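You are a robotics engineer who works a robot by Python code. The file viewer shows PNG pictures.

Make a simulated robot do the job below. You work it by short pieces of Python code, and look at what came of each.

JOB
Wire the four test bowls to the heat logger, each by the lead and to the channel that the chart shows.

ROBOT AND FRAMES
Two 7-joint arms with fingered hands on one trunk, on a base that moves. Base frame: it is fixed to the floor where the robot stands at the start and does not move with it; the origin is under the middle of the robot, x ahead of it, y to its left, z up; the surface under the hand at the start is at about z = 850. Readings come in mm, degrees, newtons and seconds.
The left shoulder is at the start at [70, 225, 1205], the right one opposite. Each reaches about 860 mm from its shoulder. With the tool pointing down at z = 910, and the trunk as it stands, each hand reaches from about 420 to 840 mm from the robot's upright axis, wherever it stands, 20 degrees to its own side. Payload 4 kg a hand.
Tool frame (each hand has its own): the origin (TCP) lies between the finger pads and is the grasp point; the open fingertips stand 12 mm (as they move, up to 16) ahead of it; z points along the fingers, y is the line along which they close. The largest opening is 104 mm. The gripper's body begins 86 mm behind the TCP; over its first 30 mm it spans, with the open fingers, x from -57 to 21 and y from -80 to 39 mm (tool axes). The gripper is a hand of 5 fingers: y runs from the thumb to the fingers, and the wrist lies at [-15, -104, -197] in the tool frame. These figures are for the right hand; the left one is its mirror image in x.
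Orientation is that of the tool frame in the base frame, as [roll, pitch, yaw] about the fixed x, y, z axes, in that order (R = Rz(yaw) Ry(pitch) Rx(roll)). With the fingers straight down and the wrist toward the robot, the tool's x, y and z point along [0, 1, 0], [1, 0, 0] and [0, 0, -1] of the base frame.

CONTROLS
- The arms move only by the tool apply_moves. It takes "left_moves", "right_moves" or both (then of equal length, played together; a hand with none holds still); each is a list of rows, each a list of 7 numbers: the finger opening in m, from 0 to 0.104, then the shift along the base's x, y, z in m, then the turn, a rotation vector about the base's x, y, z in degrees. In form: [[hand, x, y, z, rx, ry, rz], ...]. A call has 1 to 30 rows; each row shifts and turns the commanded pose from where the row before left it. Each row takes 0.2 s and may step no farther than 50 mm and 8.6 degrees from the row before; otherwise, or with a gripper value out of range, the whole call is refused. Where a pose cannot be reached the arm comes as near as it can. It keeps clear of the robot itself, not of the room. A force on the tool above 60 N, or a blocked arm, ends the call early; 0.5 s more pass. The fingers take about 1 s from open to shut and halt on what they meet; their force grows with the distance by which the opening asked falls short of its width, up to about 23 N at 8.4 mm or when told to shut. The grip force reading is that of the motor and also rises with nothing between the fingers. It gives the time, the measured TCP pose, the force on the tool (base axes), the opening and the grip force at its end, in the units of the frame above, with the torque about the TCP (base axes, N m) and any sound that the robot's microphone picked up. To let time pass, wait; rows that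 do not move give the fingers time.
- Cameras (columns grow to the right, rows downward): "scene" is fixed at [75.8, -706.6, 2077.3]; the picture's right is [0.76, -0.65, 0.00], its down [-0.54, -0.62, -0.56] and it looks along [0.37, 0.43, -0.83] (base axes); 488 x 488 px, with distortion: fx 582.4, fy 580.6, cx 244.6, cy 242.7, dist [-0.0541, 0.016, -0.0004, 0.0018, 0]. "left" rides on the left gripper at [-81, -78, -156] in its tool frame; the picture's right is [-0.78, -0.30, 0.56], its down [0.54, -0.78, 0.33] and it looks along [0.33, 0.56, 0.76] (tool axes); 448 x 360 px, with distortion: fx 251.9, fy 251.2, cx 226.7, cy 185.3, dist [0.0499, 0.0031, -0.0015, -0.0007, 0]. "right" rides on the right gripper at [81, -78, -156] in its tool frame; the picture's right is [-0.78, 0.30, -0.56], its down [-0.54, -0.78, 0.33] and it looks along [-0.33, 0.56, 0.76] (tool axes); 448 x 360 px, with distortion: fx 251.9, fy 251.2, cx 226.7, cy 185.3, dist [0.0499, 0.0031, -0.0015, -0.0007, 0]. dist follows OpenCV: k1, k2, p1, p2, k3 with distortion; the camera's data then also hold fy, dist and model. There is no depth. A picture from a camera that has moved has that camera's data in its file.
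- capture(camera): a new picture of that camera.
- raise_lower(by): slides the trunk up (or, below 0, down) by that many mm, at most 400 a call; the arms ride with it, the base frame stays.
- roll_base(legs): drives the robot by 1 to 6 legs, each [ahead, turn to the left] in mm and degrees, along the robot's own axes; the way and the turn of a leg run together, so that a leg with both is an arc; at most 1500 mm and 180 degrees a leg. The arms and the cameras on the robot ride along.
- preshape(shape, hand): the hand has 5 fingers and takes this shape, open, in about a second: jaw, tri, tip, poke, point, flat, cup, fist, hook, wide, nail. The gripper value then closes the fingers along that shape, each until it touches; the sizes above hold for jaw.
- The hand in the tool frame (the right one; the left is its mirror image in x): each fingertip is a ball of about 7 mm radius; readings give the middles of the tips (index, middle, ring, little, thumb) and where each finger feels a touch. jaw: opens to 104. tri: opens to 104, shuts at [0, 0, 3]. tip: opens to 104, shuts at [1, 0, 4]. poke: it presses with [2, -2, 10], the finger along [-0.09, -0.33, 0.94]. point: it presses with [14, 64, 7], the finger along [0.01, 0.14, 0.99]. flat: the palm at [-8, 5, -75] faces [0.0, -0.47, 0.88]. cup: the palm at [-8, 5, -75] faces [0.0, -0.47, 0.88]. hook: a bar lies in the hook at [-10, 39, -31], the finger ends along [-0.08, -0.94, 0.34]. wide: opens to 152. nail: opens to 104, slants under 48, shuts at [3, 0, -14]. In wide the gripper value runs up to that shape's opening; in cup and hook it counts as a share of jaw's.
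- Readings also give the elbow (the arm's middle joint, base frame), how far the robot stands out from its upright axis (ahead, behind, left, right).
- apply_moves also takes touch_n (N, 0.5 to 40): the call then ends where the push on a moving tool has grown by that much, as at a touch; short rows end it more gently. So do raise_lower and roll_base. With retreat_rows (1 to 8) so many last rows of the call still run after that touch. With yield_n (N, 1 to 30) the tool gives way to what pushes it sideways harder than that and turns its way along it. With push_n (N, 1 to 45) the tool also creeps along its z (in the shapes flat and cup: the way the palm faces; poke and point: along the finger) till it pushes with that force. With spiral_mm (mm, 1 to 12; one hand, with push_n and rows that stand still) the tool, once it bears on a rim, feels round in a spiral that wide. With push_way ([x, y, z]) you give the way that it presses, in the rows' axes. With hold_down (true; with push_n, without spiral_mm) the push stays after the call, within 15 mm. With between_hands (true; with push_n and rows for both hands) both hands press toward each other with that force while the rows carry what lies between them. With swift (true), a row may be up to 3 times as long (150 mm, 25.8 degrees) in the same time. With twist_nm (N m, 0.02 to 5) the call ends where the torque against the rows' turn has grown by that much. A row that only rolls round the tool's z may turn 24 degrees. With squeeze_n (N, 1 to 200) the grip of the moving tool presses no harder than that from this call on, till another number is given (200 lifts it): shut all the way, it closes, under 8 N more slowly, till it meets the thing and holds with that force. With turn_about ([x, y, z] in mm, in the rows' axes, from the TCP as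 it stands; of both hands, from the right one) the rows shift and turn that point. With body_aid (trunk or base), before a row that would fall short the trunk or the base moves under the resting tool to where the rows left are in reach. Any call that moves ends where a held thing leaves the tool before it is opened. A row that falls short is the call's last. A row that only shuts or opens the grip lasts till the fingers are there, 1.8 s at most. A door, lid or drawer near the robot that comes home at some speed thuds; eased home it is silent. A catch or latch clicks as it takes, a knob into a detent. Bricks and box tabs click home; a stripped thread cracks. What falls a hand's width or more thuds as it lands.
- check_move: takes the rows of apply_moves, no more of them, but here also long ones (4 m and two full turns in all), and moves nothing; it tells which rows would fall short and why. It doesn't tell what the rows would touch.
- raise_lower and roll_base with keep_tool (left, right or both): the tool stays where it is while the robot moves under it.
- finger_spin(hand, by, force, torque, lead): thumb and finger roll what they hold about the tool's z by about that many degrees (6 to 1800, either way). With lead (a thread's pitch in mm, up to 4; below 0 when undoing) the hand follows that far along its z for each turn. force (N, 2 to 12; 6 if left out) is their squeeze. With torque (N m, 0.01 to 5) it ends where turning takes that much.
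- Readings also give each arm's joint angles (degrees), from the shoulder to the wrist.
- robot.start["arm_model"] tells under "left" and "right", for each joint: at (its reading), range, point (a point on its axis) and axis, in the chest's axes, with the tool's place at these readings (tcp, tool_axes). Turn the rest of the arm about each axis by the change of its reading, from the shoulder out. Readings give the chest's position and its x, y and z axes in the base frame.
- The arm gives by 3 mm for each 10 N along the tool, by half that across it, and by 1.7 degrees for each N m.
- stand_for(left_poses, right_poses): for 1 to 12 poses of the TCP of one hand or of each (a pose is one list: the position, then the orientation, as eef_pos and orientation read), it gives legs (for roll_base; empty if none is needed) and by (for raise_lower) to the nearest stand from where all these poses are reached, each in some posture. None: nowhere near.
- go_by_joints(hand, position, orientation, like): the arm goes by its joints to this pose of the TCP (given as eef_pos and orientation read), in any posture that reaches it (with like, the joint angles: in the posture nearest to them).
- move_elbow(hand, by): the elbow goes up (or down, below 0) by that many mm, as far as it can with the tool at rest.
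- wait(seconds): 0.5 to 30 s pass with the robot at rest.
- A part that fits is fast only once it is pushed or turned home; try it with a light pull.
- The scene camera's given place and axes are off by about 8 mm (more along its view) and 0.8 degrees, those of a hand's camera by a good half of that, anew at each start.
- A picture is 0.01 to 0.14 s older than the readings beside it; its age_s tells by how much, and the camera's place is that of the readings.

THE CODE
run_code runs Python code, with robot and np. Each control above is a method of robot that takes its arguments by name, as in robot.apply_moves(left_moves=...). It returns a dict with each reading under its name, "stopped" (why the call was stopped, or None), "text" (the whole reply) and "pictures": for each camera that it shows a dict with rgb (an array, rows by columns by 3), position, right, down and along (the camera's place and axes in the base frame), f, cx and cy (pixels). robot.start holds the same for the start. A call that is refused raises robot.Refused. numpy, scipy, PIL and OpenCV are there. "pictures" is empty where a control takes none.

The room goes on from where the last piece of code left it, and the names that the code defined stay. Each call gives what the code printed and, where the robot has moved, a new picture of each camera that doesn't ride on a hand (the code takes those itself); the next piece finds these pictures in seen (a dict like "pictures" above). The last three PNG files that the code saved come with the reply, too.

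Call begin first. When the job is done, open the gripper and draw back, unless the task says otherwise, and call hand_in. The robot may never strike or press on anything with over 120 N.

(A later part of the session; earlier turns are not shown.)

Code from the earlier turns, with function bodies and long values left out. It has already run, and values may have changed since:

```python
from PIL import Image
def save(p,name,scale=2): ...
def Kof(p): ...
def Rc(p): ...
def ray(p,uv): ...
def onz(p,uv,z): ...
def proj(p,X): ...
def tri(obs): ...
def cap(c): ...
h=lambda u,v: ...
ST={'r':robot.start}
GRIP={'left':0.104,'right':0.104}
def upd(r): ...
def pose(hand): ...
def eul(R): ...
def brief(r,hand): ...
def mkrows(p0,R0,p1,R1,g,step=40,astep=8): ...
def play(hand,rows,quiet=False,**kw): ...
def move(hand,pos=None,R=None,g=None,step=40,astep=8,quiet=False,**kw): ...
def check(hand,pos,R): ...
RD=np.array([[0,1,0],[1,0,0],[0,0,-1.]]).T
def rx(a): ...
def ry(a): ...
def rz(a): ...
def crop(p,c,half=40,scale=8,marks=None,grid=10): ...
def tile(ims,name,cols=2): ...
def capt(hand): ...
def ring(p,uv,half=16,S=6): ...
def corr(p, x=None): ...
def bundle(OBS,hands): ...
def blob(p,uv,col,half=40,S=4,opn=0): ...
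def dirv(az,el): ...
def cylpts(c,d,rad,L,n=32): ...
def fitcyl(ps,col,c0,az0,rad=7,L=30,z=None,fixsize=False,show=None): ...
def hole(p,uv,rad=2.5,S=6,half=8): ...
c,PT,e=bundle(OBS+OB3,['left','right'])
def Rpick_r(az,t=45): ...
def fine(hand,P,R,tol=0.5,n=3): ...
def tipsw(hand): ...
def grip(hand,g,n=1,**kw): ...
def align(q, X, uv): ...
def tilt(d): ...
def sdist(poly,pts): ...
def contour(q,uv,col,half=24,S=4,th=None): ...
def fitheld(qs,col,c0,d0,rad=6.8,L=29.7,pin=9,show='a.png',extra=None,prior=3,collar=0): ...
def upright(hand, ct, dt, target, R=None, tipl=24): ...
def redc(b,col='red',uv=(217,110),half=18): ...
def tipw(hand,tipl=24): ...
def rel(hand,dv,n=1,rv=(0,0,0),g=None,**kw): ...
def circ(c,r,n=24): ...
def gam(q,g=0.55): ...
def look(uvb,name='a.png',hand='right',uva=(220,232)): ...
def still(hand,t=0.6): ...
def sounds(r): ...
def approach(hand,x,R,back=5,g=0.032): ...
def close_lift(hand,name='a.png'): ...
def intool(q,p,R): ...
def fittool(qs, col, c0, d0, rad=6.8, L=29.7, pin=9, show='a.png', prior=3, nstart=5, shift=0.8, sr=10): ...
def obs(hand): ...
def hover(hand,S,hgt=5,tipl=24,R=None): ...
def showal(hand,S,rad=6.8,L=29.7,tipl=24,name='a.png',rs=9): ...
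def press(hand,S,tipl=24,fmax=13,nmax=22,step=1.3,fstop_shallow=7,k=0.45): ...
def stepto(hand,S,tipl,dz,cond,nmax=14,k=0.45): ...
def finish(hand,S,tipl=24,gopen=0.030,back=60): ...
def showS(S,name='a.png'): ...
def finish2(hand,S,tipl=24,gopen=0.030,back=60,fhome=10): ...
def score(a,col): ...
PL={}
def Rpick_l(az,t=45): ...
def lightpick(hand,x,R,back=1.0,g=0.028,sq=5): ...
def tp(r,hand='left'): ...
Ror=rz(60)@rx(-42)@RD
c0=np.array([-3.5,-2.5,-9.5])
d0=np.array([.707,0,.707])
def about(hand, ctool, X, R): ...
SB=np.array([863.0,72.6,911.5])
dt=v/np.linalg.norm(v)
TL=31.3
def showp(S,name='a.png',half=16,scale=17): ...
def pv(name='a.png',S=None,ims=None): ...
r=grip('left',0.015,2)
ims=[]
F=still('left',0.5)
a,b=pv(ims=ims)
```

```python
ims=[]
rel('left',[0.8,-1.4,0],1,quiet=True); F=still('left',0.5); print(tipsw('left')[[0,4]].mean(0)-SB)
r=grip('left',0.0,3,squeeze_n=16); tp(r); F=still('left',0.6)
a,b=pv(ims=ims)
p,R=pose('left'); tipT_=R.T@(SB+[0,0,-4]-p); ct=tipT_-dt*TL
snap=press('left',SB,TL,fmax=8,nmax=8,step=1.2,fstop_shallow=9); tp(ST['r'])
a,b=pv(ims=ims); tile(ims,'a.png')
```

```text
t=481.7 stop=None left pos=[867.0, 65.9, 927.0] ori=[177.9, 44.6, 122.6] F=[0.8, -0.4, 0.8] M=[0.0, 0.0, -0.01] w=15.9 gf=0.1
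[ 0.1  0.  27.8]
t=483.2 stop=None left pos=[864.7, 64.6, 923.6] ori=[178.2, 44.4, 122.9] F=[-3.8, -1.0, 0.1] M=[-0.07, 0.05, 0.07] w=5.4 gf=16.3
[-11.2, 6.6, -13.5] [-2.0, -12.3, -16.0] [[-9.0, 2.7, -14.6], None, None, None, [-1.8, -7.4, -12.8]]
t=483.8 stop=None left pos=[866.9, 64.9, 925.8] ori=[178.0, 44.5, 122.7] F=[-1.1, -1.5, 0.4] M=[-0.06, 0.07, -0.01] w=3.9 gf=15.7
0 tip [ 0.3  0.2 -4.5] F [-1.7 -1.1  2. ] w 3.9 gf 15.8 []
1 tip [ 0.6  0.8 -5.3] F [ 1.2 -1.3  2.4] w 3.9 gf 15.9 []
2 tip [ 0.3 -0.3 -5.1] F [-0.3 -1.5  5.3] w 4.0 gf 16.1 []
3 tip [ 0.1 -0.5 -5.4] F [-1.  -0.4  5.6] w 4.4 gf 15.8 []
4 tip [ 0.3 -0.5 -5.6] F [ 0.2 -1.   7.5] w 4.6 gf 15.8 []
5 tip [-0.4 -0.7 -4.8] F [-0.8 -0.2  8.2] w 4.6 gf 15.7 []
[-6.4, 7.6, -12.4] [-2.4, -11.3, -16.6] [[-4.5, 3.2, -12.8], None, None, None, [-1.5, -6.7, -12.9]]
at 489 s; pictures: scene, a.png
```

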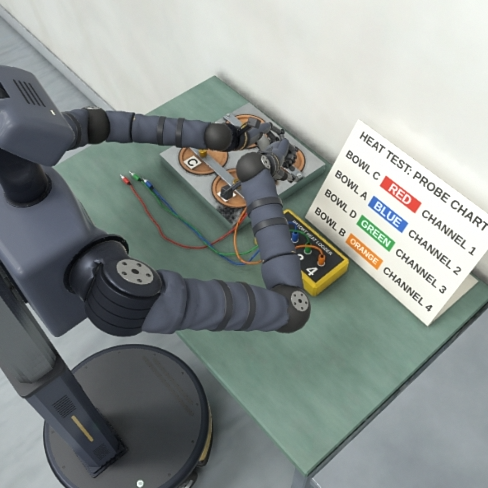

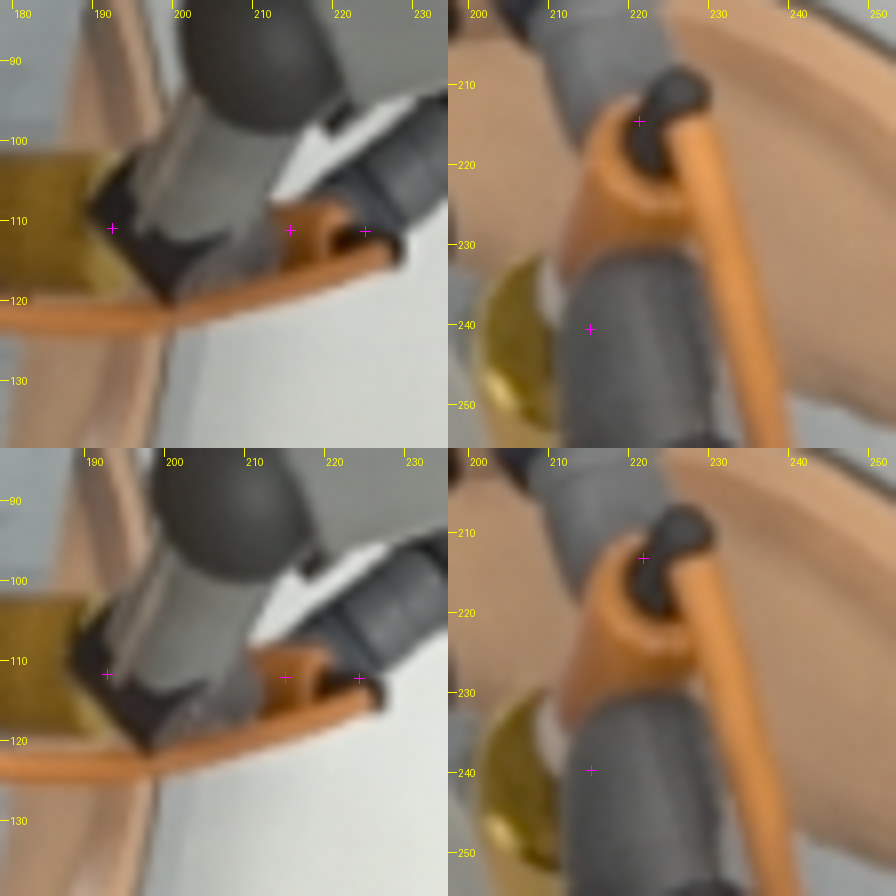

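```python
rel('left',[0.3,1.6,0],1,quiet=True); F=still('left',0.5)
snap=press('left',SB,TL,fmax=13,nmax=10,step=1.2,fstop_shallow=14,k=0.2); tp(ST['r'])
a,b=pv()
```

```text
t=490.0 stop=None left pos=[866.4, 64.7, 924.7] ori=[177.7, 44.8, 122.3] F=[-0.5, -1.6, 8.6] M=[0.02, 0.05, -0.01] w=4.5 gf=16.3
0 tip [-0.4 -0.2 -5.1] F [ 0.2 -2.1  8.4] w 4.5 gf 16.0 []
1 tip [-0.1  1.2 -7.2] F [ 0.4 -1.2 10.7] w 4.5 gf 16.3 []
2 tip [-0.4  1.2 -7.5] F [ 1.  -0.9  9.5] w 4.5 gf 16.1 []
3 tip [ 0.6  0.9 -8.9] F [ 0.  -0.7 11. ] w 4.8 gf 16.2 []
4 tip [ 0.7  0.9 -9.1] F [-1.   1.1 13.1] w 4.9 gf 16.0 []
[-6.4, 7.6, -12.4] [-3.1, -11.4, -16.5] [[-5.6, 4.4, -12.6], None, None, None, [-2.7, -6.4, -13.8]]
at 494 s; pictures: scene, a.png
```

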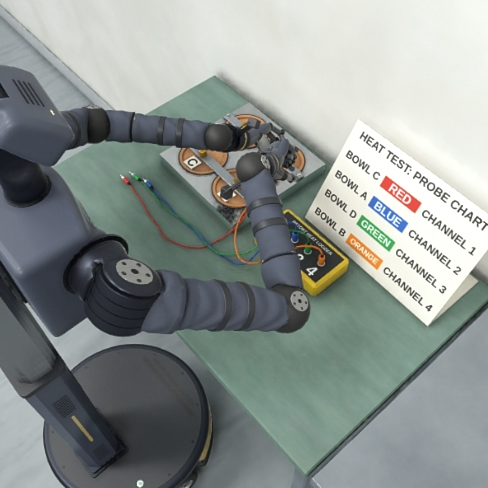

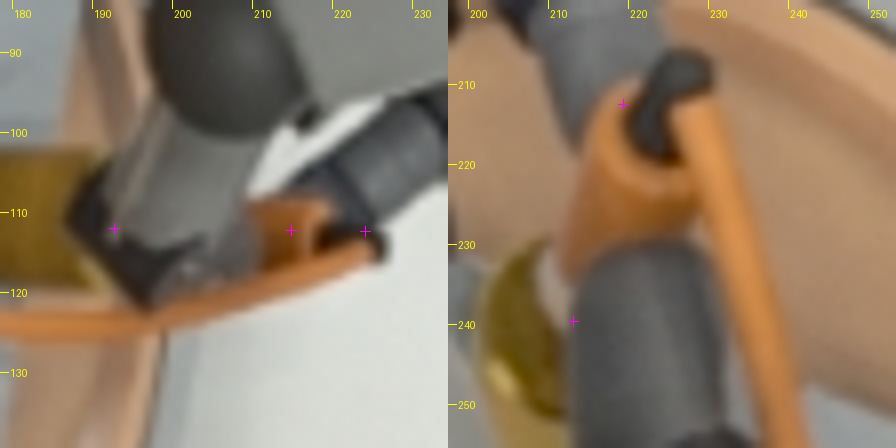

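```python
ims=[]
rel('left',[-0.7,2.2,2.0],2,quiet=True); F=still('left',0.6); pv(ims=ims)
rel('left',[-0.4,1.2,0.0],1,quiet=True); F=still('left',0.6); pv(ims=ims)
tile(ims,'a.png'); tp(ST['r'])
```

```text
t=495.6 stop=None left pos=[865.9, 67.2, 921.6] ori=[177.6, 44.9, 122.3] F=[1.0, -2.9, 9.1] M=[0.02, 0.05, -0.01] w=4.7 gf=16.1
t=496.5 stop=None left pos=[866.0, 67.7, 921.4] ori=[177.6, 44.9, 122.3] F=[1.6, -3.5, 9.6] M=[-0.02, 0.05, 0.0] w=4.6 gf=16.4
[-6.4, 7.6, -12.4] [-3.0, -11.9, -14.9] [[-4.9, 3.5, -11.9], None, None, None, [-1.2, -7.1, -11.9]]
at 497 s; pictures: scene, a.png
```

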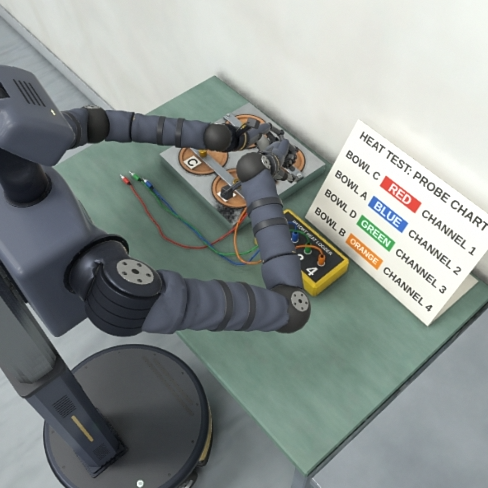

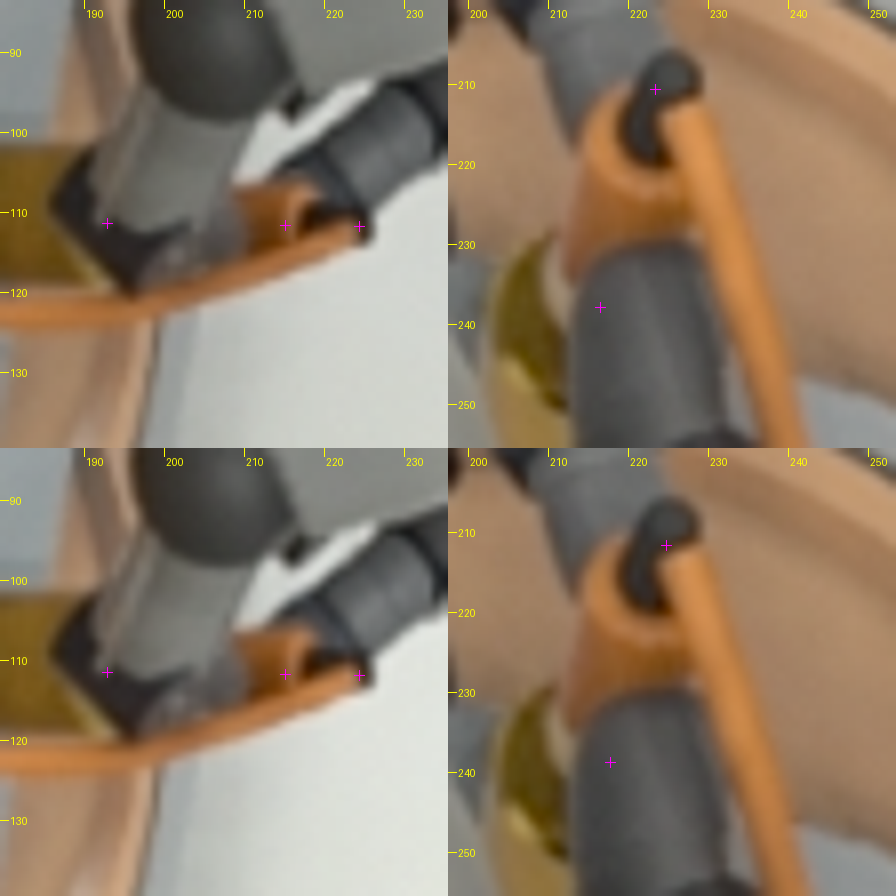

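```python
rel('left',[0.6,-1.2,-0.8],1,quiet=True,squeeze_n=20); F=still('left',0.5)
snap=press('left',SB,TL,fmax=17,nmax=10,step=1.3,fstop_shallow=20,k=0.3); tp(ST['r'])
a,b=pv()
```

```text
t=497.6 stop=None left pos=[868.1, 66.6, 918.3] ori=[177.7, 44.9, 122.4] F=[2.8, -2.1, 7.8] M=[0.03, -0.02, 0.03] w=4.5 gf=20.4
0 tip [  0.3   2.8 -11.4] F [ 3.1 -2.1  7.9] w 4.5 gf 20.8 ['heard: snap']
[-3.7, 8.6, -13.6] [-3.0, -11.9, -14.9] [[-1.7, 3.8, -9.5], None, None, None, [-1.9, -6.6, -12.0]]
at 499 s; pictures: scene, a.png
```

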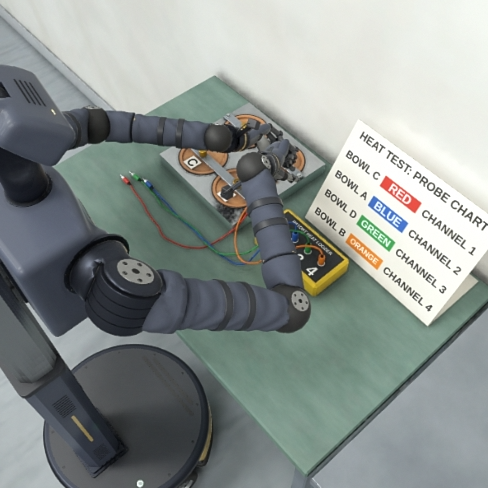

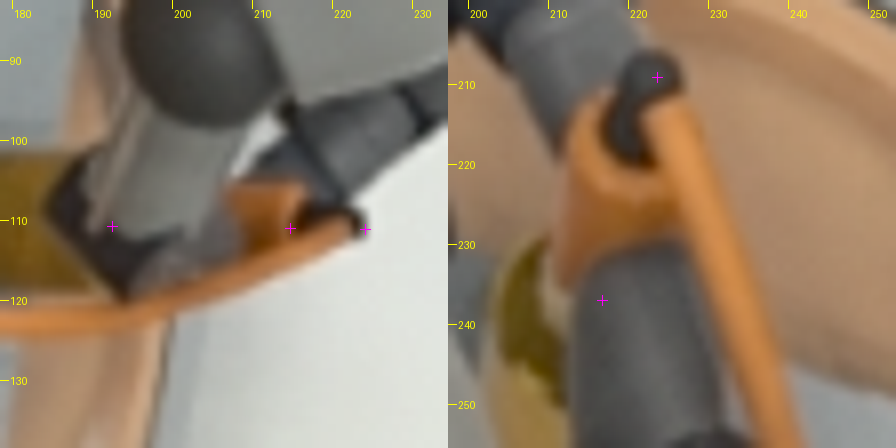

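```python
ims=[]
stepto('left',SB,TL,-1.0,lambda f:f>13,6); pv(ims=ims)
F,ss=stepto('left',SB,TL,1.1,lambda f:f<-1.0,18); pv(ims=ims)
tile(ims,'a.png')
```

```text
n 6 tip [  2.3   0.5 -14.3] F [ 0.1  0.9 14. ] []
n 15 tip [ 0.7  1.  -8.1] F [-1.  -1.  -1.7] []
at 519 s; pictures: scene, a.png
```

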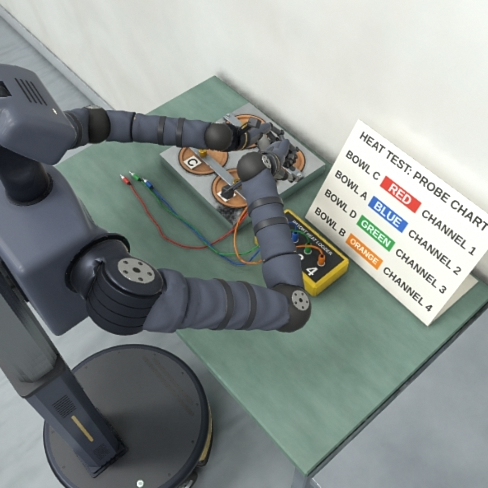

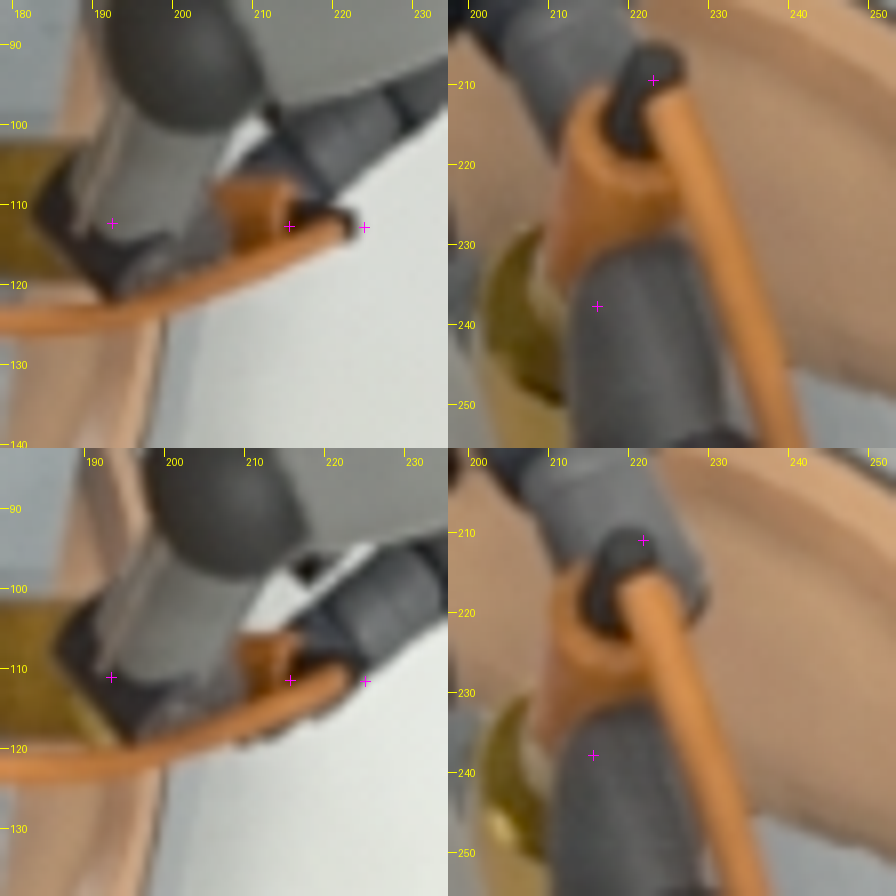

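```python
stepto('left',SB,TL,-1.2,lambda f:f>2,5)
r=grip('left',0.016,2); s=sounds(r); r=grip('left',0.028,2,quiet=True); s+=sounds(r)
p,R=pose('left'); r=rel('left',-R[:,2]*20,3); s+=sounds(r)
r=rel('left',-R[:,2]*40+[0,0,15],4); print(s+sounds(r))
b=corr(capt('right')); a=corr(capt('left'))
tile([crop(gam(q,.8),proj(q,SB+[0,0,15]),28,9) for q in (b,a)],'a.png'); save(b,'b.png')
```

```text
n 3 tip [ 0.5  0.6 -9.1] F [ 2.6 -0.5  2.2] []
t=525.0 stop=None left pos=[867.4, 64.8, 918.6] ori=[177.8, 44.6, 122.5] F=[0.5, -0.6, 0.3] M=[-0.01, 0.0, 0.0] w=16.5 gf=0.0
t=526.7 stop=None left pos=[858.7, 77.2, 932.3] ori=[177.8, 44.6, 122.6] F=[-0.7, -0.2, 0.4] M=[0.0, 0.04, 0.04] w=28.0 gf=0.1
t=527.9 stop=None left pos=[843.2, 99.1, 976.5] ori=[177.8, 44.6, 122.6] F=[0.3, 0.9, -0.9] M=[0.0, -0.01, 0.02] w=28.0 gf=0.1
[]
at 528 s; pictures: scene, a.png, b.png
```

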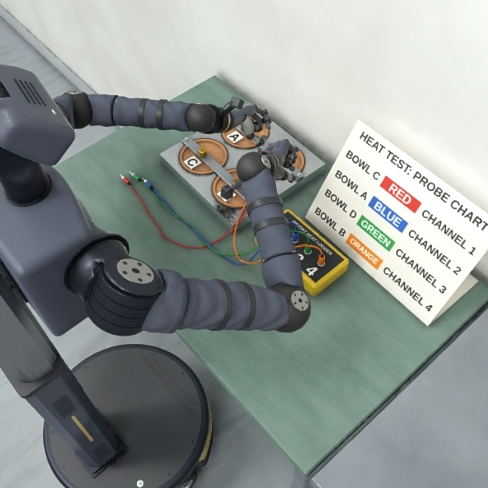

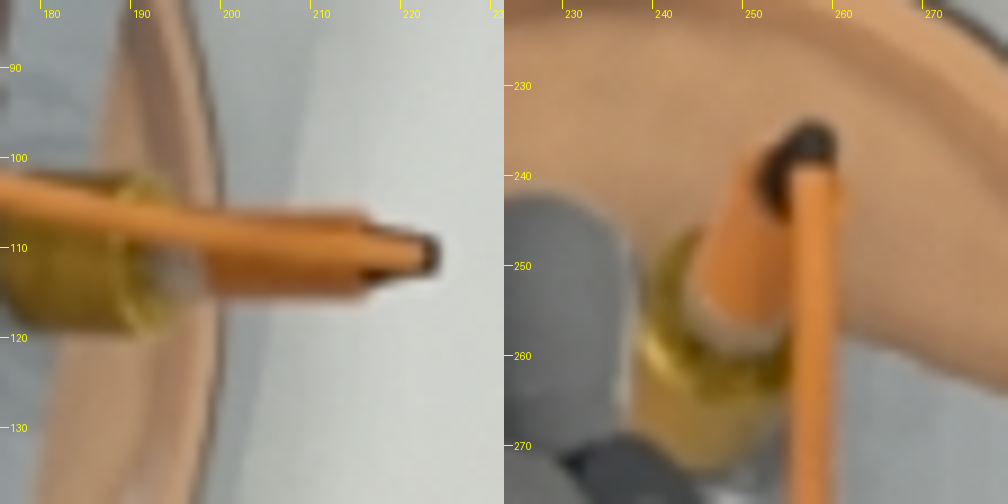

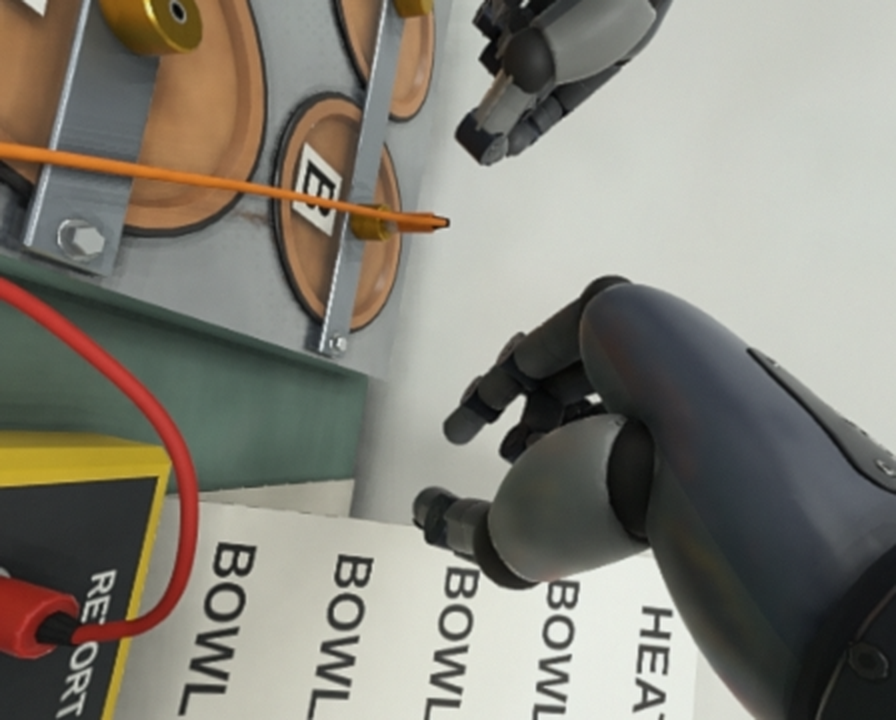

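```python
move('right',[690,-130,1085],rz(50)@rx(-30)@RD,step=25)
move('left',[720,200,1030],rz(15)@rx(-25)@RD,step=30)
V=[]
for P,R in [([580,360,960],RD),([560,390,940],rz(-30)@RD),([590,320,925],rz(5)@RD)]:
    t=check('left',P,R)
    if not t.startswith('every'): print(t); continue
    r=move('left',P,R); upd(robot.wait(seconds=0.5)); V.append(capt('left'))
tile([Image.fromarray(p['rgb']).resize((672,540),Image.BICUBIC) for p in V],'a.png',2)
for col in ('blue','green','red'):
    print(PL[col])
    PL[col]=fitcyl(V,col,PL[col][:3],PL[col][3],rad=5.7,L=21.2,z=855.3,fixsize=True,show='b.png' if col=='blue' else None)
```

```text
t=529.7 stop=None right pos=[688.8, -128.6, 1082.9] ori=[-179.8, 30.1, 140.3] F=[0.0, 0.0, 0.2] M=[0.0, -0.03, 0.02] w=19.2 gf=0.1
t=531.5 stop=None left pos=[720.4, 201.0, 1028.4] ori=[180.0, 25.3, 105.0] F=[-0.3, 0.6, 0.7] M=[-0.01, -0.01, 0.02] w=28.0 gf=0.1
t=533.2 stop=None left pos=[580.0, 357.0, 961.7] ori=[-180.0, -0.4, 90.1] F=[-0.6, -0.5, -0.1] M=[-0.01, 0.03, 0.0] w=28.0 gf=0.0
t=534.8 stop=None left pos=[559.5, 394.7, 939.9] ori=[179.5, 0.3, 59.9] F=[0.3, 0.8, -0.4] M=[-0.01, -0.01, 0.02] w=28.0 gf=0.0
t=536.9 stop=None left pos=[587.3, 319.1, 927.4] ori=[179.9, -0.4, 94.8] F=[-0.1, -0.1, -0.1] M=[0.0, -0.03, 0.01] w=28.0 gf=0.1
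[547.6 268.4 856.8  88.9   5.4  20.7]
blue [549.9 269.6 855.4  88.8   5.7  21.2] n 3 rms [0.7, 2.3, 1.5]
[530.9 312.4 856.7  95.6   5.4  20.6]
green [539.2 314.3 855.4  96.3   5.6  21.2] n 3 rms [0.8, 1.8, 1.6]
[510.6 323.  856.8  90.    5.6  21.2]
red [510.8 323.5 855.4  89.9   5.7  21.2] n 3 rms [0.9, 1.8, 1.6]
at 537 s; pictures: scene, a.png, b.png
```

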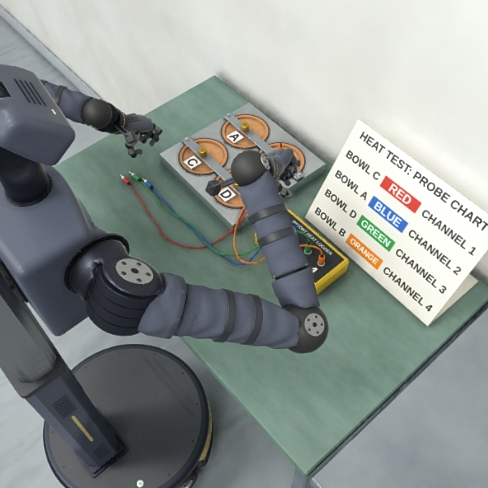

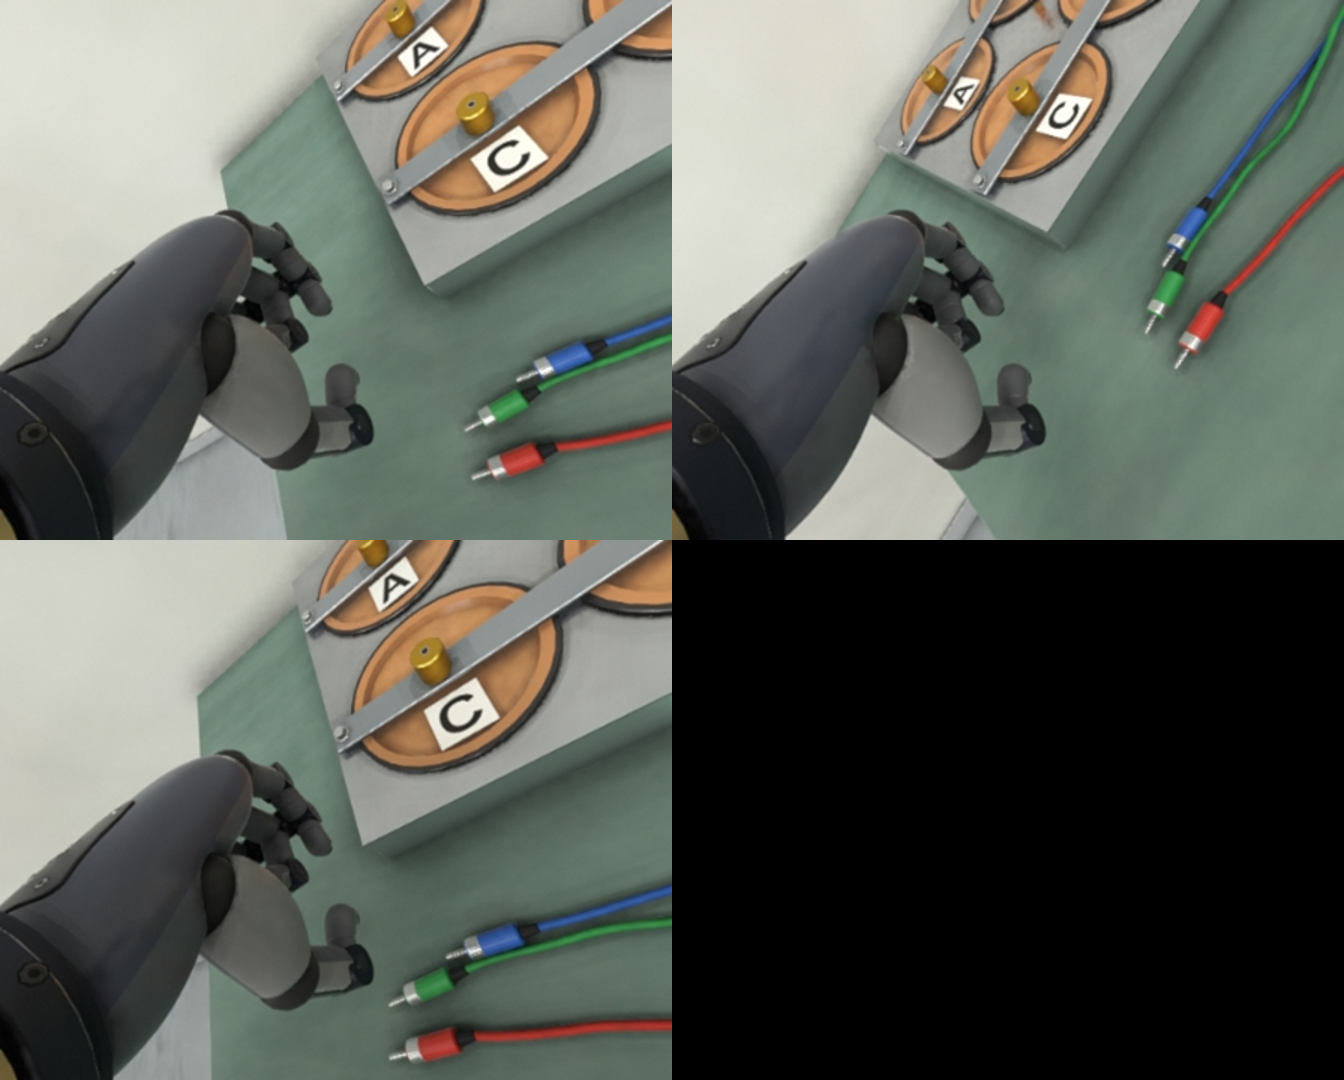

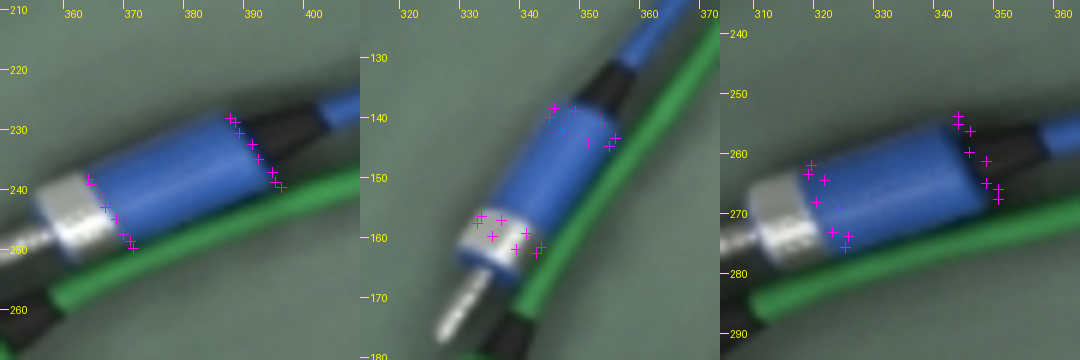

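```python
NT=np.array([-2.6,0,-14.3])
def nail_down(x,R,g=0.024,fwd=1.5,side=0,ztop=920):
    d=dirv(x[3],0); T=x[:3]+fwd*d-R@NT+side*R[:,1]; GRIP['left']=g
    zt=T[2]+3.3   # expected height at touch
    move('left',[T[0],T[1],ztop],R,quiet=True); move('left',[T[0],T[1],zt+28],R,quiet=True)
    p,_=pose('left'); r=move('left',[T[0],T[1],zt+9],R,step=5,touch_n=3,quiet=True)
    if not r['stopped']: r=move('left',[T[0],T[1],zt-7],R,step=1.5,touch_n=2.5)
    w=tipsw('left')[[0,4]]; print(r.get('left_touch'),'tips',w,'mid-target',w.mean(0)-(x[:3]+fwd*d))
    return r,w[:,2].mean()
x=PL['red']; R=Rpick_l(x[3],0)
print(check('left',x[:3]+[0,0,0],R)[:60])
r,zz=nail_down(x,R,g=0.022,side=-2)
ims=[crop(gam(capt('left'),.7),(222,230),40,6)]
if zz<861.5:
    r=grip('left',0.0,3,squeeze_n=5); tp(r); ims.append(crop(gam(capt('left'),.7),(222,230),40,6))
    r=rel('left',[0,0,10],2); tp(r); ims.append(crop(gam(capt('left'),.7),(222,230),40,6))
tile(ims,'a.png',3)
```

```text
every row is in reach
left fingertips at the last pose, as n
t=541.7 stop=stopped in row 4 (left hand): the force on the tool changed by as much as was asked; the commanded pose now lies on the row's line, as far along as the tool got left pos=[510.4, 328.4, 852.9] ori=[179.8, 0.3, 90.1] F=[-0.6, -0.1, 2.4] M=[0.02, -0.07, -0.01] w=21.6 gf=0.1
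[[-1.8, 26.6, -8.7], None, None, None, None] tips [[529.1 326.6 867. ]
 [491.2 326.3 868.5]] mid-target [-0.7  1.5 12.4]
at 542 s; pictures: scene, a.png
```

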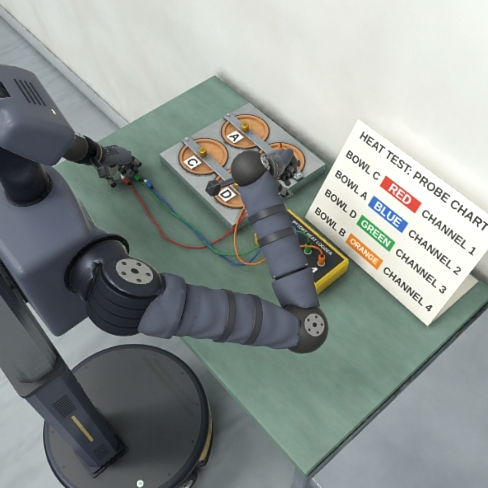

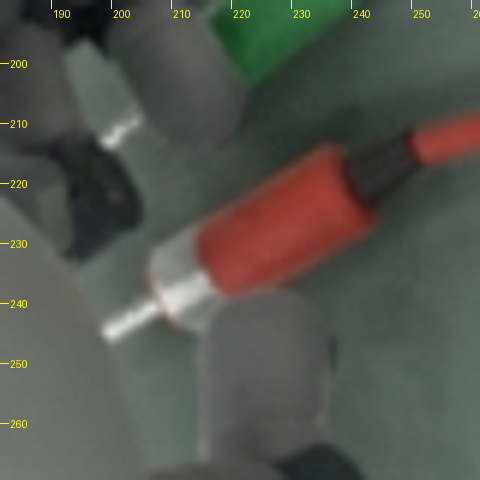

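```python
rel('left',[0,0,55],3,quiet=True)
r=upd(robot.preshape(shape='tip',hand='left')); GRIP['left']=0.022
grip('left',0.022,4,quiet=True)
a=capt('left'); 
for col in ('green','red'): print(fitcyl([a],col,PL[col][:3],PL[col][3],rad=5.7,L=21.2,z=855.3,fixsize=True))
x=PL['red']; R=Rpick_l(x[3],0)
move('left',[x[0]-4,x[1]+5,885],R,quiet=True)
r=move('left',[x[0]-4,x[1]+5,858],R,step=2,touch_n=2.5); tp(r); print(tipsw('left')[[0,4]])
tile([crop(gam(capt('left'),.7),(228,235),40,6)],'a.png')
```

```text
green [530.7 314.6 855.3  96.4   5.7  21.2] n 1 rms [0.3]
[530.7 314.6 855.3  96.4   5.7  21.2]
red [510.9 323.7 855.3  90.4   5.7  21.2] n 1 rms [0.3]
[510.9 323.7 855.3  90.4   5.7  21.2]
t=549.9 stop=stopped in row 14 (left hand): the force on the tool changed by as much as was asked; the commanded pose now lies on the row's line, as far along as the tool got left pos=[505.5, 328.2, 861.6] ori=[-179.6, 0.0, 89.7] F=[0.0, -0.1, 1.4] M=[0.02, -0.01, 0.03] w=22.1 gf=0.1
[0.0, 17.6, 4.1] [-0.2, -19.1, 2.9] [[-3.8, 19.4, 12.0], None, None, None, None]
[[523.1 328.1 857.4]
 [486.4 328.1 858.8]]
at 550 s; pictures: scene, a.png
```

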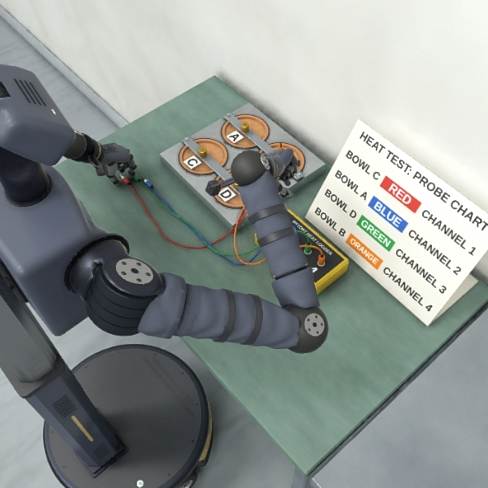

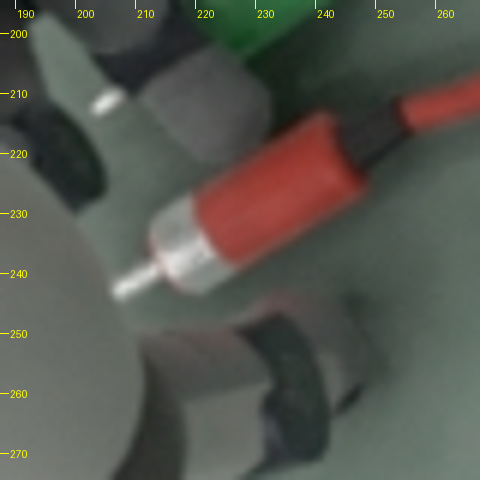

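```python
r=grip('left',0.0,3,squeeze_n=4); tp(r)
r=rel('left',[-5,0,3],2,quiet=True)
r=rel('left',[-60,0,0],8); tp(r)
r=rel('left',[0,0,-5],4,touch_n=1.5)
r=grip('left',0.026,3,quiet=True)
rel('left',[0,0,60],4,quiet=True)
r=upd(robot.preshape(shape='nail',hand='left')); GRIP['left']=0.03
V=[]
for P,R in [([560,370,925],RD),([550,385,930],rz(-25)@RD)]:
    r=move('left',P,R,quiet=True); upd(robot.wait(seconds=0.8)); V.append(capt('left'))
tile([Image.fromarray(p['rgb']).resize((672,540),Image.BICUBIC) for p in V],'a.png',2)
for col in ('blue','green'):
    PL[col]=fitcyl(V,col,PL[col][:3],PL[col][3],rad=5.7,L=21.2,z=855.3,fixsize=True,show='b.png' if col=='green' else None)
```

```text
t=551.4 stop=None left pos=[507.9, 326.1, 862.2] ori=[-179.6, 0.0, 89.7] F=[1.2, 1.0, 2.8] M=[0.02, -0.01, 0.01] w=0.1 gf=3.5
[-1.1, 6.6, 5.3] [1.0, -13.9, 4.5] [[-0.6, 2.5, 5.6], None, None, None, [0.1, -9.7, 4.5]]
t=554.4 stop=None left pos=[441.6, 328.5, 866.3] ori=[-179.6, 0.0, 89.7] F=[-0.1, 0.8, -0.5] M=[0.02, 0.02, 0.0] w=5.1 gf=4.5
[-1.2, 9.6, 5.5] [-1.2, -12.5, 2.7] [[-0.9, 5.1, 5.6], None, None, None, [-1.1, -6.2, 5.1]]
t=555.6 stop=stopped in row 4 (left hand): the force on the tool changed by as much as was asked; the commanded pose now lies on the row's line, as far along as the tool got left pos=[441.8, 327.8, 862.6] ori=[-179.6, 0.0, 89.7] F=[-0.4, 0.6, 0.8] M=[0.02, -0.03, 0.01] w=5.1 gf=3.7
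blue [550.1 271.1 855.3  89.    5.7  21.2] n 2 rms [0.9, 1.1]
green [536.1 316.2 855.3  90.9   5.6  21.2] n 2 rms [0.8, 0.9]
at 564 s; pictures: scene, a.png, b.png
```

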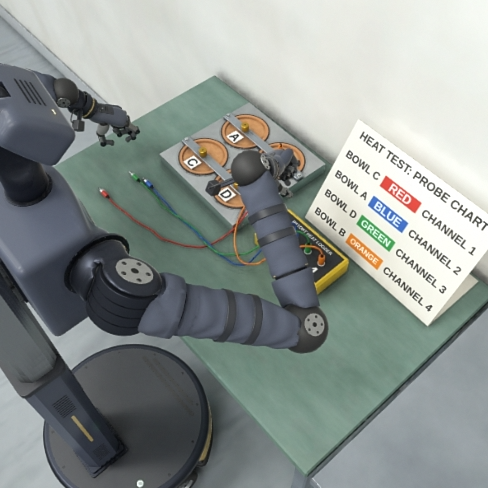

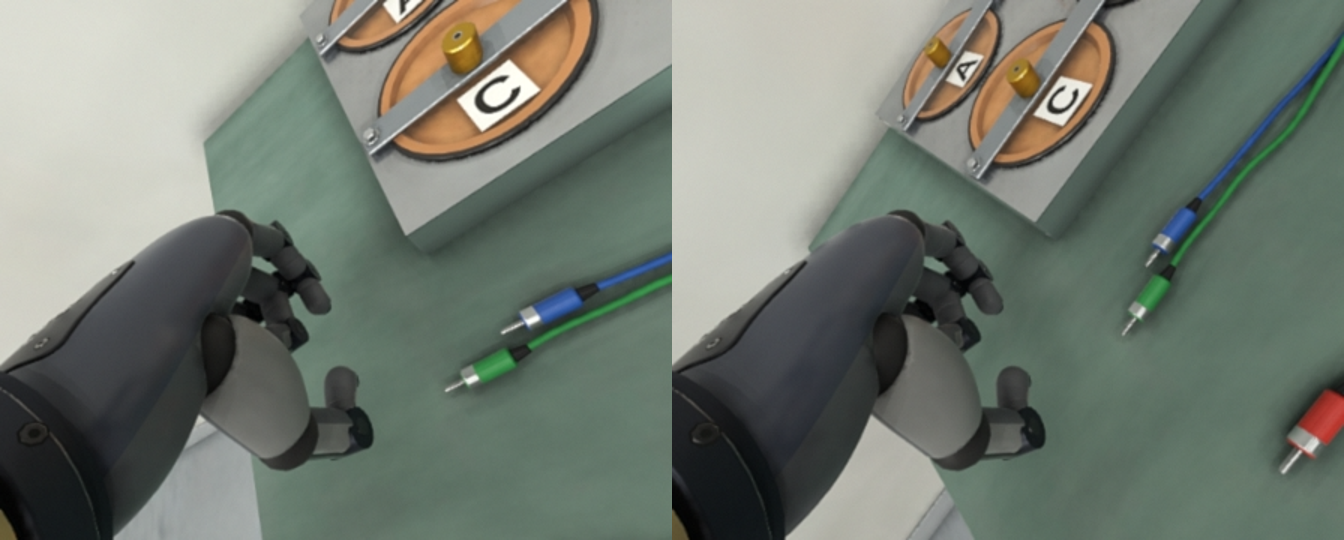

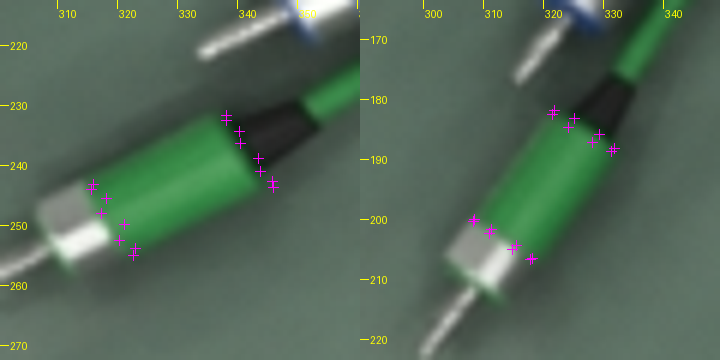

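```python
def nailpick(x,fwd=1.5,g=0.024):
    R=Rpick_l(x[3]); t=check('left',x[:3]+[0,12,-6],R); print(t[:60])
    if not t.startswith('every'): return False
    r,zz=nail_down(x,R,g=g,fwd=fwd)
    ims=[crop(gam(capt('left'),.7),(222,230),35,6)]; ok=False
    if zz<861:
        F=still('left',0.5)
        if F[2]<1.5: rel('left',[0,0,-1],1,quiet=True); F=still('left',0.5)
        r=grip('left',0.0,3,squeeze_n=5); tp(r); ims.append(crop(gam(capt('left'),.7),(222,230),35,6))
        r=rel('left',[0,0,11],3); tp(r); ok=not r['stopped']
        if ok:
            r=grip('left',0.0,3,squeeze_n=15,quiet=True); r=upd(robot.wait(seconds=1)); brief(r,'left'); tp(r)
        ims.append(crop(gam(capt('left'),.7),(222,230),35,6))
    tile(ims,'a.png',3); return ok
nailpick(PL['green'])
```

```text
every row is in reach
left fingertips at the last pose, as n
t=570.1 stop=stopped in row 11 (left hand): the force on the tool changed by as much as was asked; the commanded pose now lies on the row's line, as far along as the tool got left pos=[537.3, 330.9, 849.6] ori=[179.5, -44.8, 91.0] F=[-0.4, -1.1, 1.7] M=[-0.03, 0.01, 0.01] w=23.4 gf=0.0
[[-5.7, 14.5, -6.1], None, None, None, [-7.5, -13.3, -8.0]] tips [[556.6 320.3 858.6]
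 [516.8 318.7 858.6]] mid-target [0.6 1.8 3.3]
t=570.6 stop=None left pos=[537.3, 331.2, 849.5] ori=[179.5, -44.8, 91.0] F=[0.2, -0.1, 1.3] M=[-0.02, 0.0, -0.01] w=24.6 gf=0.1
t=571.7 stop=None left pos=[537.0, 330.6, 849.3] ori=[179.7, -44.7, 91.4] F=[0.2, 0.0, 4.1] M=[-0.02, 0.08, 0.0] w=24.6 gf=0.0
t=572.8 stop=None left pos=[537.2, 329.4, 850.6] ori=[179.3, -44.7, 91.7] F=[0.5, 0.3, 6.0] M=[-0.05, -0.06, -0.01] w=9.1 gf=5.2
[-3.1, 10.1, -12.4] [-1.4, -13.0, -14.6] [[-6.1, 6.8, -8.8], None, None, None, [-3.3, -7.0, -13.6]]
t=573.8 stop=None left pos=[535.8, 330.1, 858.7] ori=[179.7, -44.8, 91.4] F=[0.3, -0.5, -0.7] M=[-0.03, 0.02, 0.0] w=6.9 gf=2.3
[-3.1, 10.1, -12.4] [-3.1, -12.7, -14.7] [[-4.2, 4.3, -12.4], None, None, None, [-2.3, -6.8, -14.1]]
t=575.6 stop=None left pos=[535.9, 330.0, 858.6] ori=[179.7, -44.7, 91.4] F=[-0.2, 0.3, -0.1] M=[-0.02, 0.01, -0.02] w=6.3 gf=7.0
[-3.0, 9.1, -13.2] [-2.5, -12.7, -15.1] [[-1.4, 3.6, -8.7], None, None, None, [-1.7, -7.0, -11.2]]
at 576 s; pictures: scene, a.png
```

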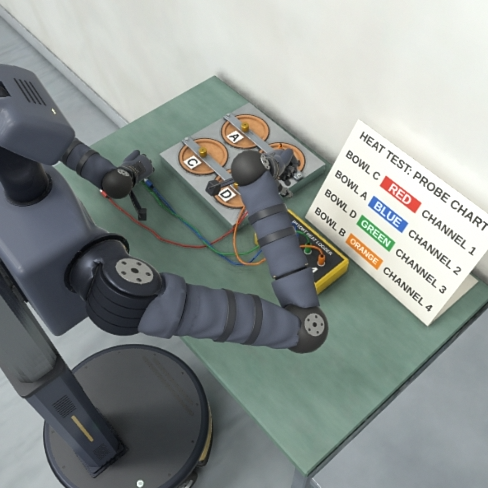

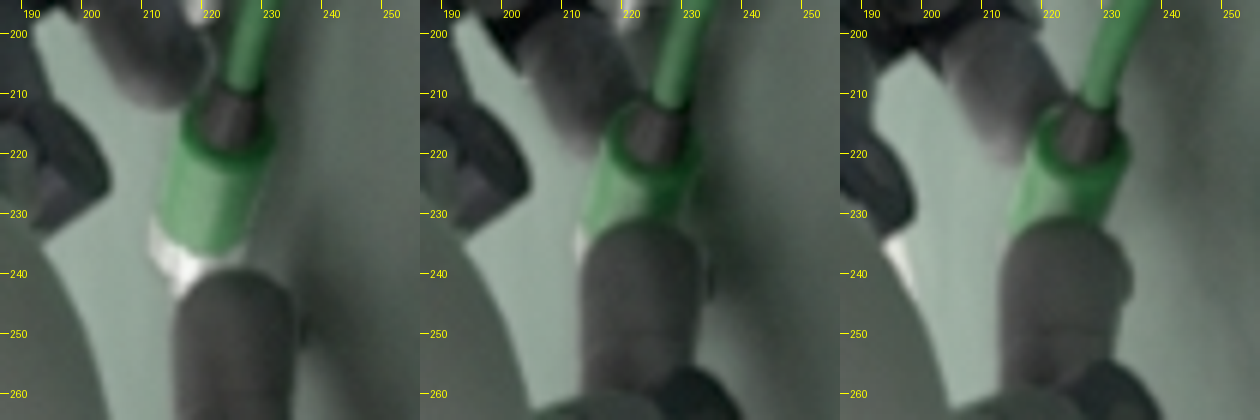

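```python
r=move('left',[540,300,925],Rpick_l(90,35),step=12,astep=4); tp(r)
r=move('left',[575,230,980],Rpick_l(95,5),step=15,astep=4); tp(r)
move('right',[640,-150,1075],rz(55)@rx(-38)@RD,step=25)
r=move('left',[675,120,975],rz(34)@rx(-45)@RD,step=15,astep=4); tp(r)
upd(robot.wait(seconds=0.5)); aD=corr(capt('left'))
print(check('right',[628,-60,1010],Ror)[:100])
save(aD,'a.png')
```

```text
t=577.4 stop=None left pos=[541.6, 297.6, 927.0] ori=[-179.8, -34.8, 89.5] F=[-0.3, 0.1, -0.5] M=[0.03, 0.03, -0.02] w=6.3 gf=6.4
[-3.0, 9.1, -13.2] [-2.5, -12.7, -15.1] [[-0.5, 3.8, -9.0], None, None, None, [-1.9, -7.2, -11.2]]
t=579.3 stop=None left pos=[574.5, 231.7, 979.1] ori=[-179.8, -5.2, 94.9] F=[-0.4, 0.3, 0.4] M=[0.0, 0.0, 0.0] w=6.2 gf=6.8
[-3.0, 9.1, -13.2] [-2.5, -12.7, -15.1] [[-1.1, 4.0, -9.2], None, None, None, [-0.6, -7.7, -11.4]]
t=580.5 stop=None right pos=[637.7, -148.3, 1075.3] ori=[-179.9, 38.0, 145.2] F=[-0.2, -0.4, 0.9] M=[0.03, -0.01, 0.0] w=19.2 gf=0.0
t=584.1 stop=None left pos=[673.4, 119.3, 972.6] ori=[180.0, 44.9, 124.3] F=[0.0, -0.4, 0.2] M=[-0.02, 0.01, 0.01] w=6.2 gf=6.9
[-3.0, 9.1, -13.2] [-2.5, -12.7, -15.1] [[-2.2, 3.8, -8.8], None, None, None, [-2.3, -7.6, -10.7]]
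every row is in reach
right fingertips at the last pose, as now bent (base frame): [[638.0, -48.0, 1
at 585 s; pictures: scene, a.png
```

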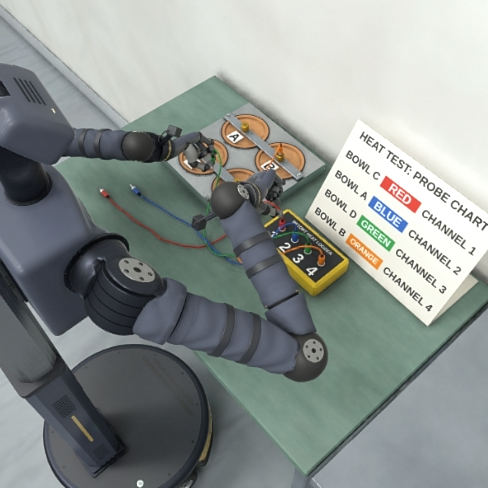

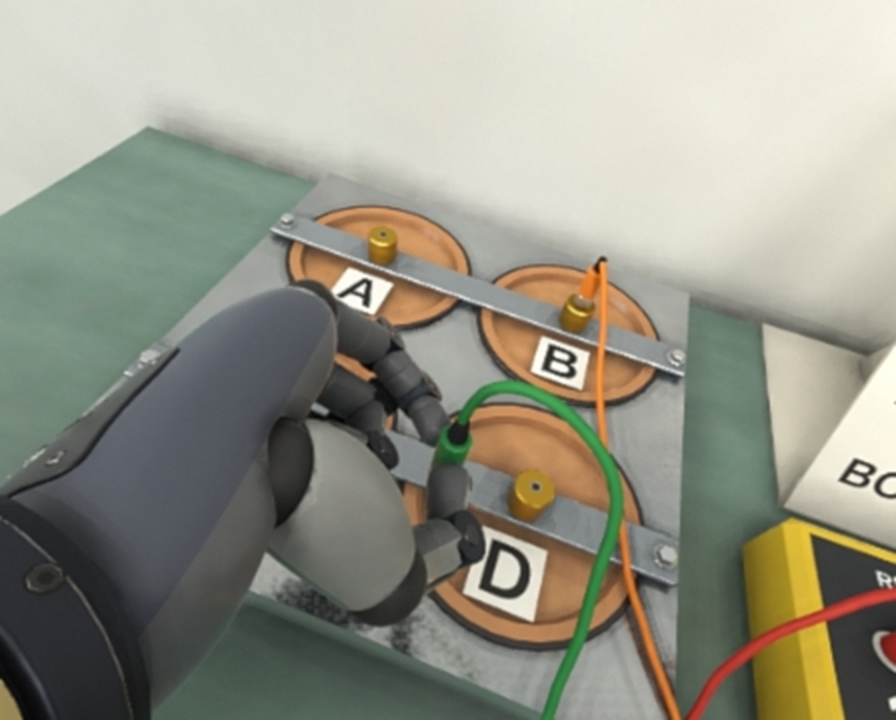

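```python
uv=proj(aD,PT['D']); hD=hole(aD,uv,rad=3.5); print(uv,hD,onz(aD,hD,911.5))
r=move('right',[628,-62,1010],Ror,step=20,astep=6)
def three(S,psis=(60,2,32),hgt=52,dx=(0,0,0)):
    QA=[];QB=[]
    for psi,ddx in zip(psis,dx):
        Rn=rz(psi)@rx(-45)@RD; P=about('left',c0,S+[ddx,0,hgt],Rn); t=check('left',P,Rn)
        if not t.startswith('every'): print(psi,t[:200]); continue
        r=move('left',P,Rn,step=10,astep=4,quiet=True); tp(r); qa,qb=obs('left'); QA.append(qa); QB.append(qb)
    tile([crop(gam(q,.7),proj(q,c0+d0*8),26,9,marks=None) for q in QB]+[crop(gam(q,.7),proj(q,c0-d0*8),26,9) for q in QA],'a.png',len(QB))
    return QA,QB
QA,QB=three(PT['D'],hgt=56)
b=corr(capt('right')); uvB=proj(b,PT['D']); hb=hole(b,uvB,rad=3.5); print(uvB,hb)
tile([crop(gam(b,.8),uvB,14,12,marks=[hb],grid=5),Image.fromarray(b['rgb'])],'b.png')
```

```text
[267.3 242.9] [267.4 242.9] [711.2  76.5 911.5]
t=586.5 stop=None right pos=[626.1, -63.1, 1009.3] ori=[-179.9, 42.0, 149.9] F=[0.5, 0.6, -1.0] M=[-0.03, 0.03, 0.0] w=19.2 gf=0.0
[-3.0, 9.1, -13.2] [-2.5, -12.7, -15.1] [[-2.0, 4.1, -8.4], None, None, None, [-2.1, -7.3, -11.1]]
[-3.0, 9.1, -13.2] [-2.5, -12.7, -15.1] [[-2.0, 4.1, -9.9], None, None, None, [-2.3, -5.7, -10.1]]
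[-4.2, 9.0, -12.9] [-3.6, -13.2, -14.4] [[-3.2, 3.8, -9.3], None, None, None, [-3.1, -8.1, -9.9]]
[192.1 103.6] [193.1 102.6]
at 596 s; pictures: scene, a.png, b.png
```

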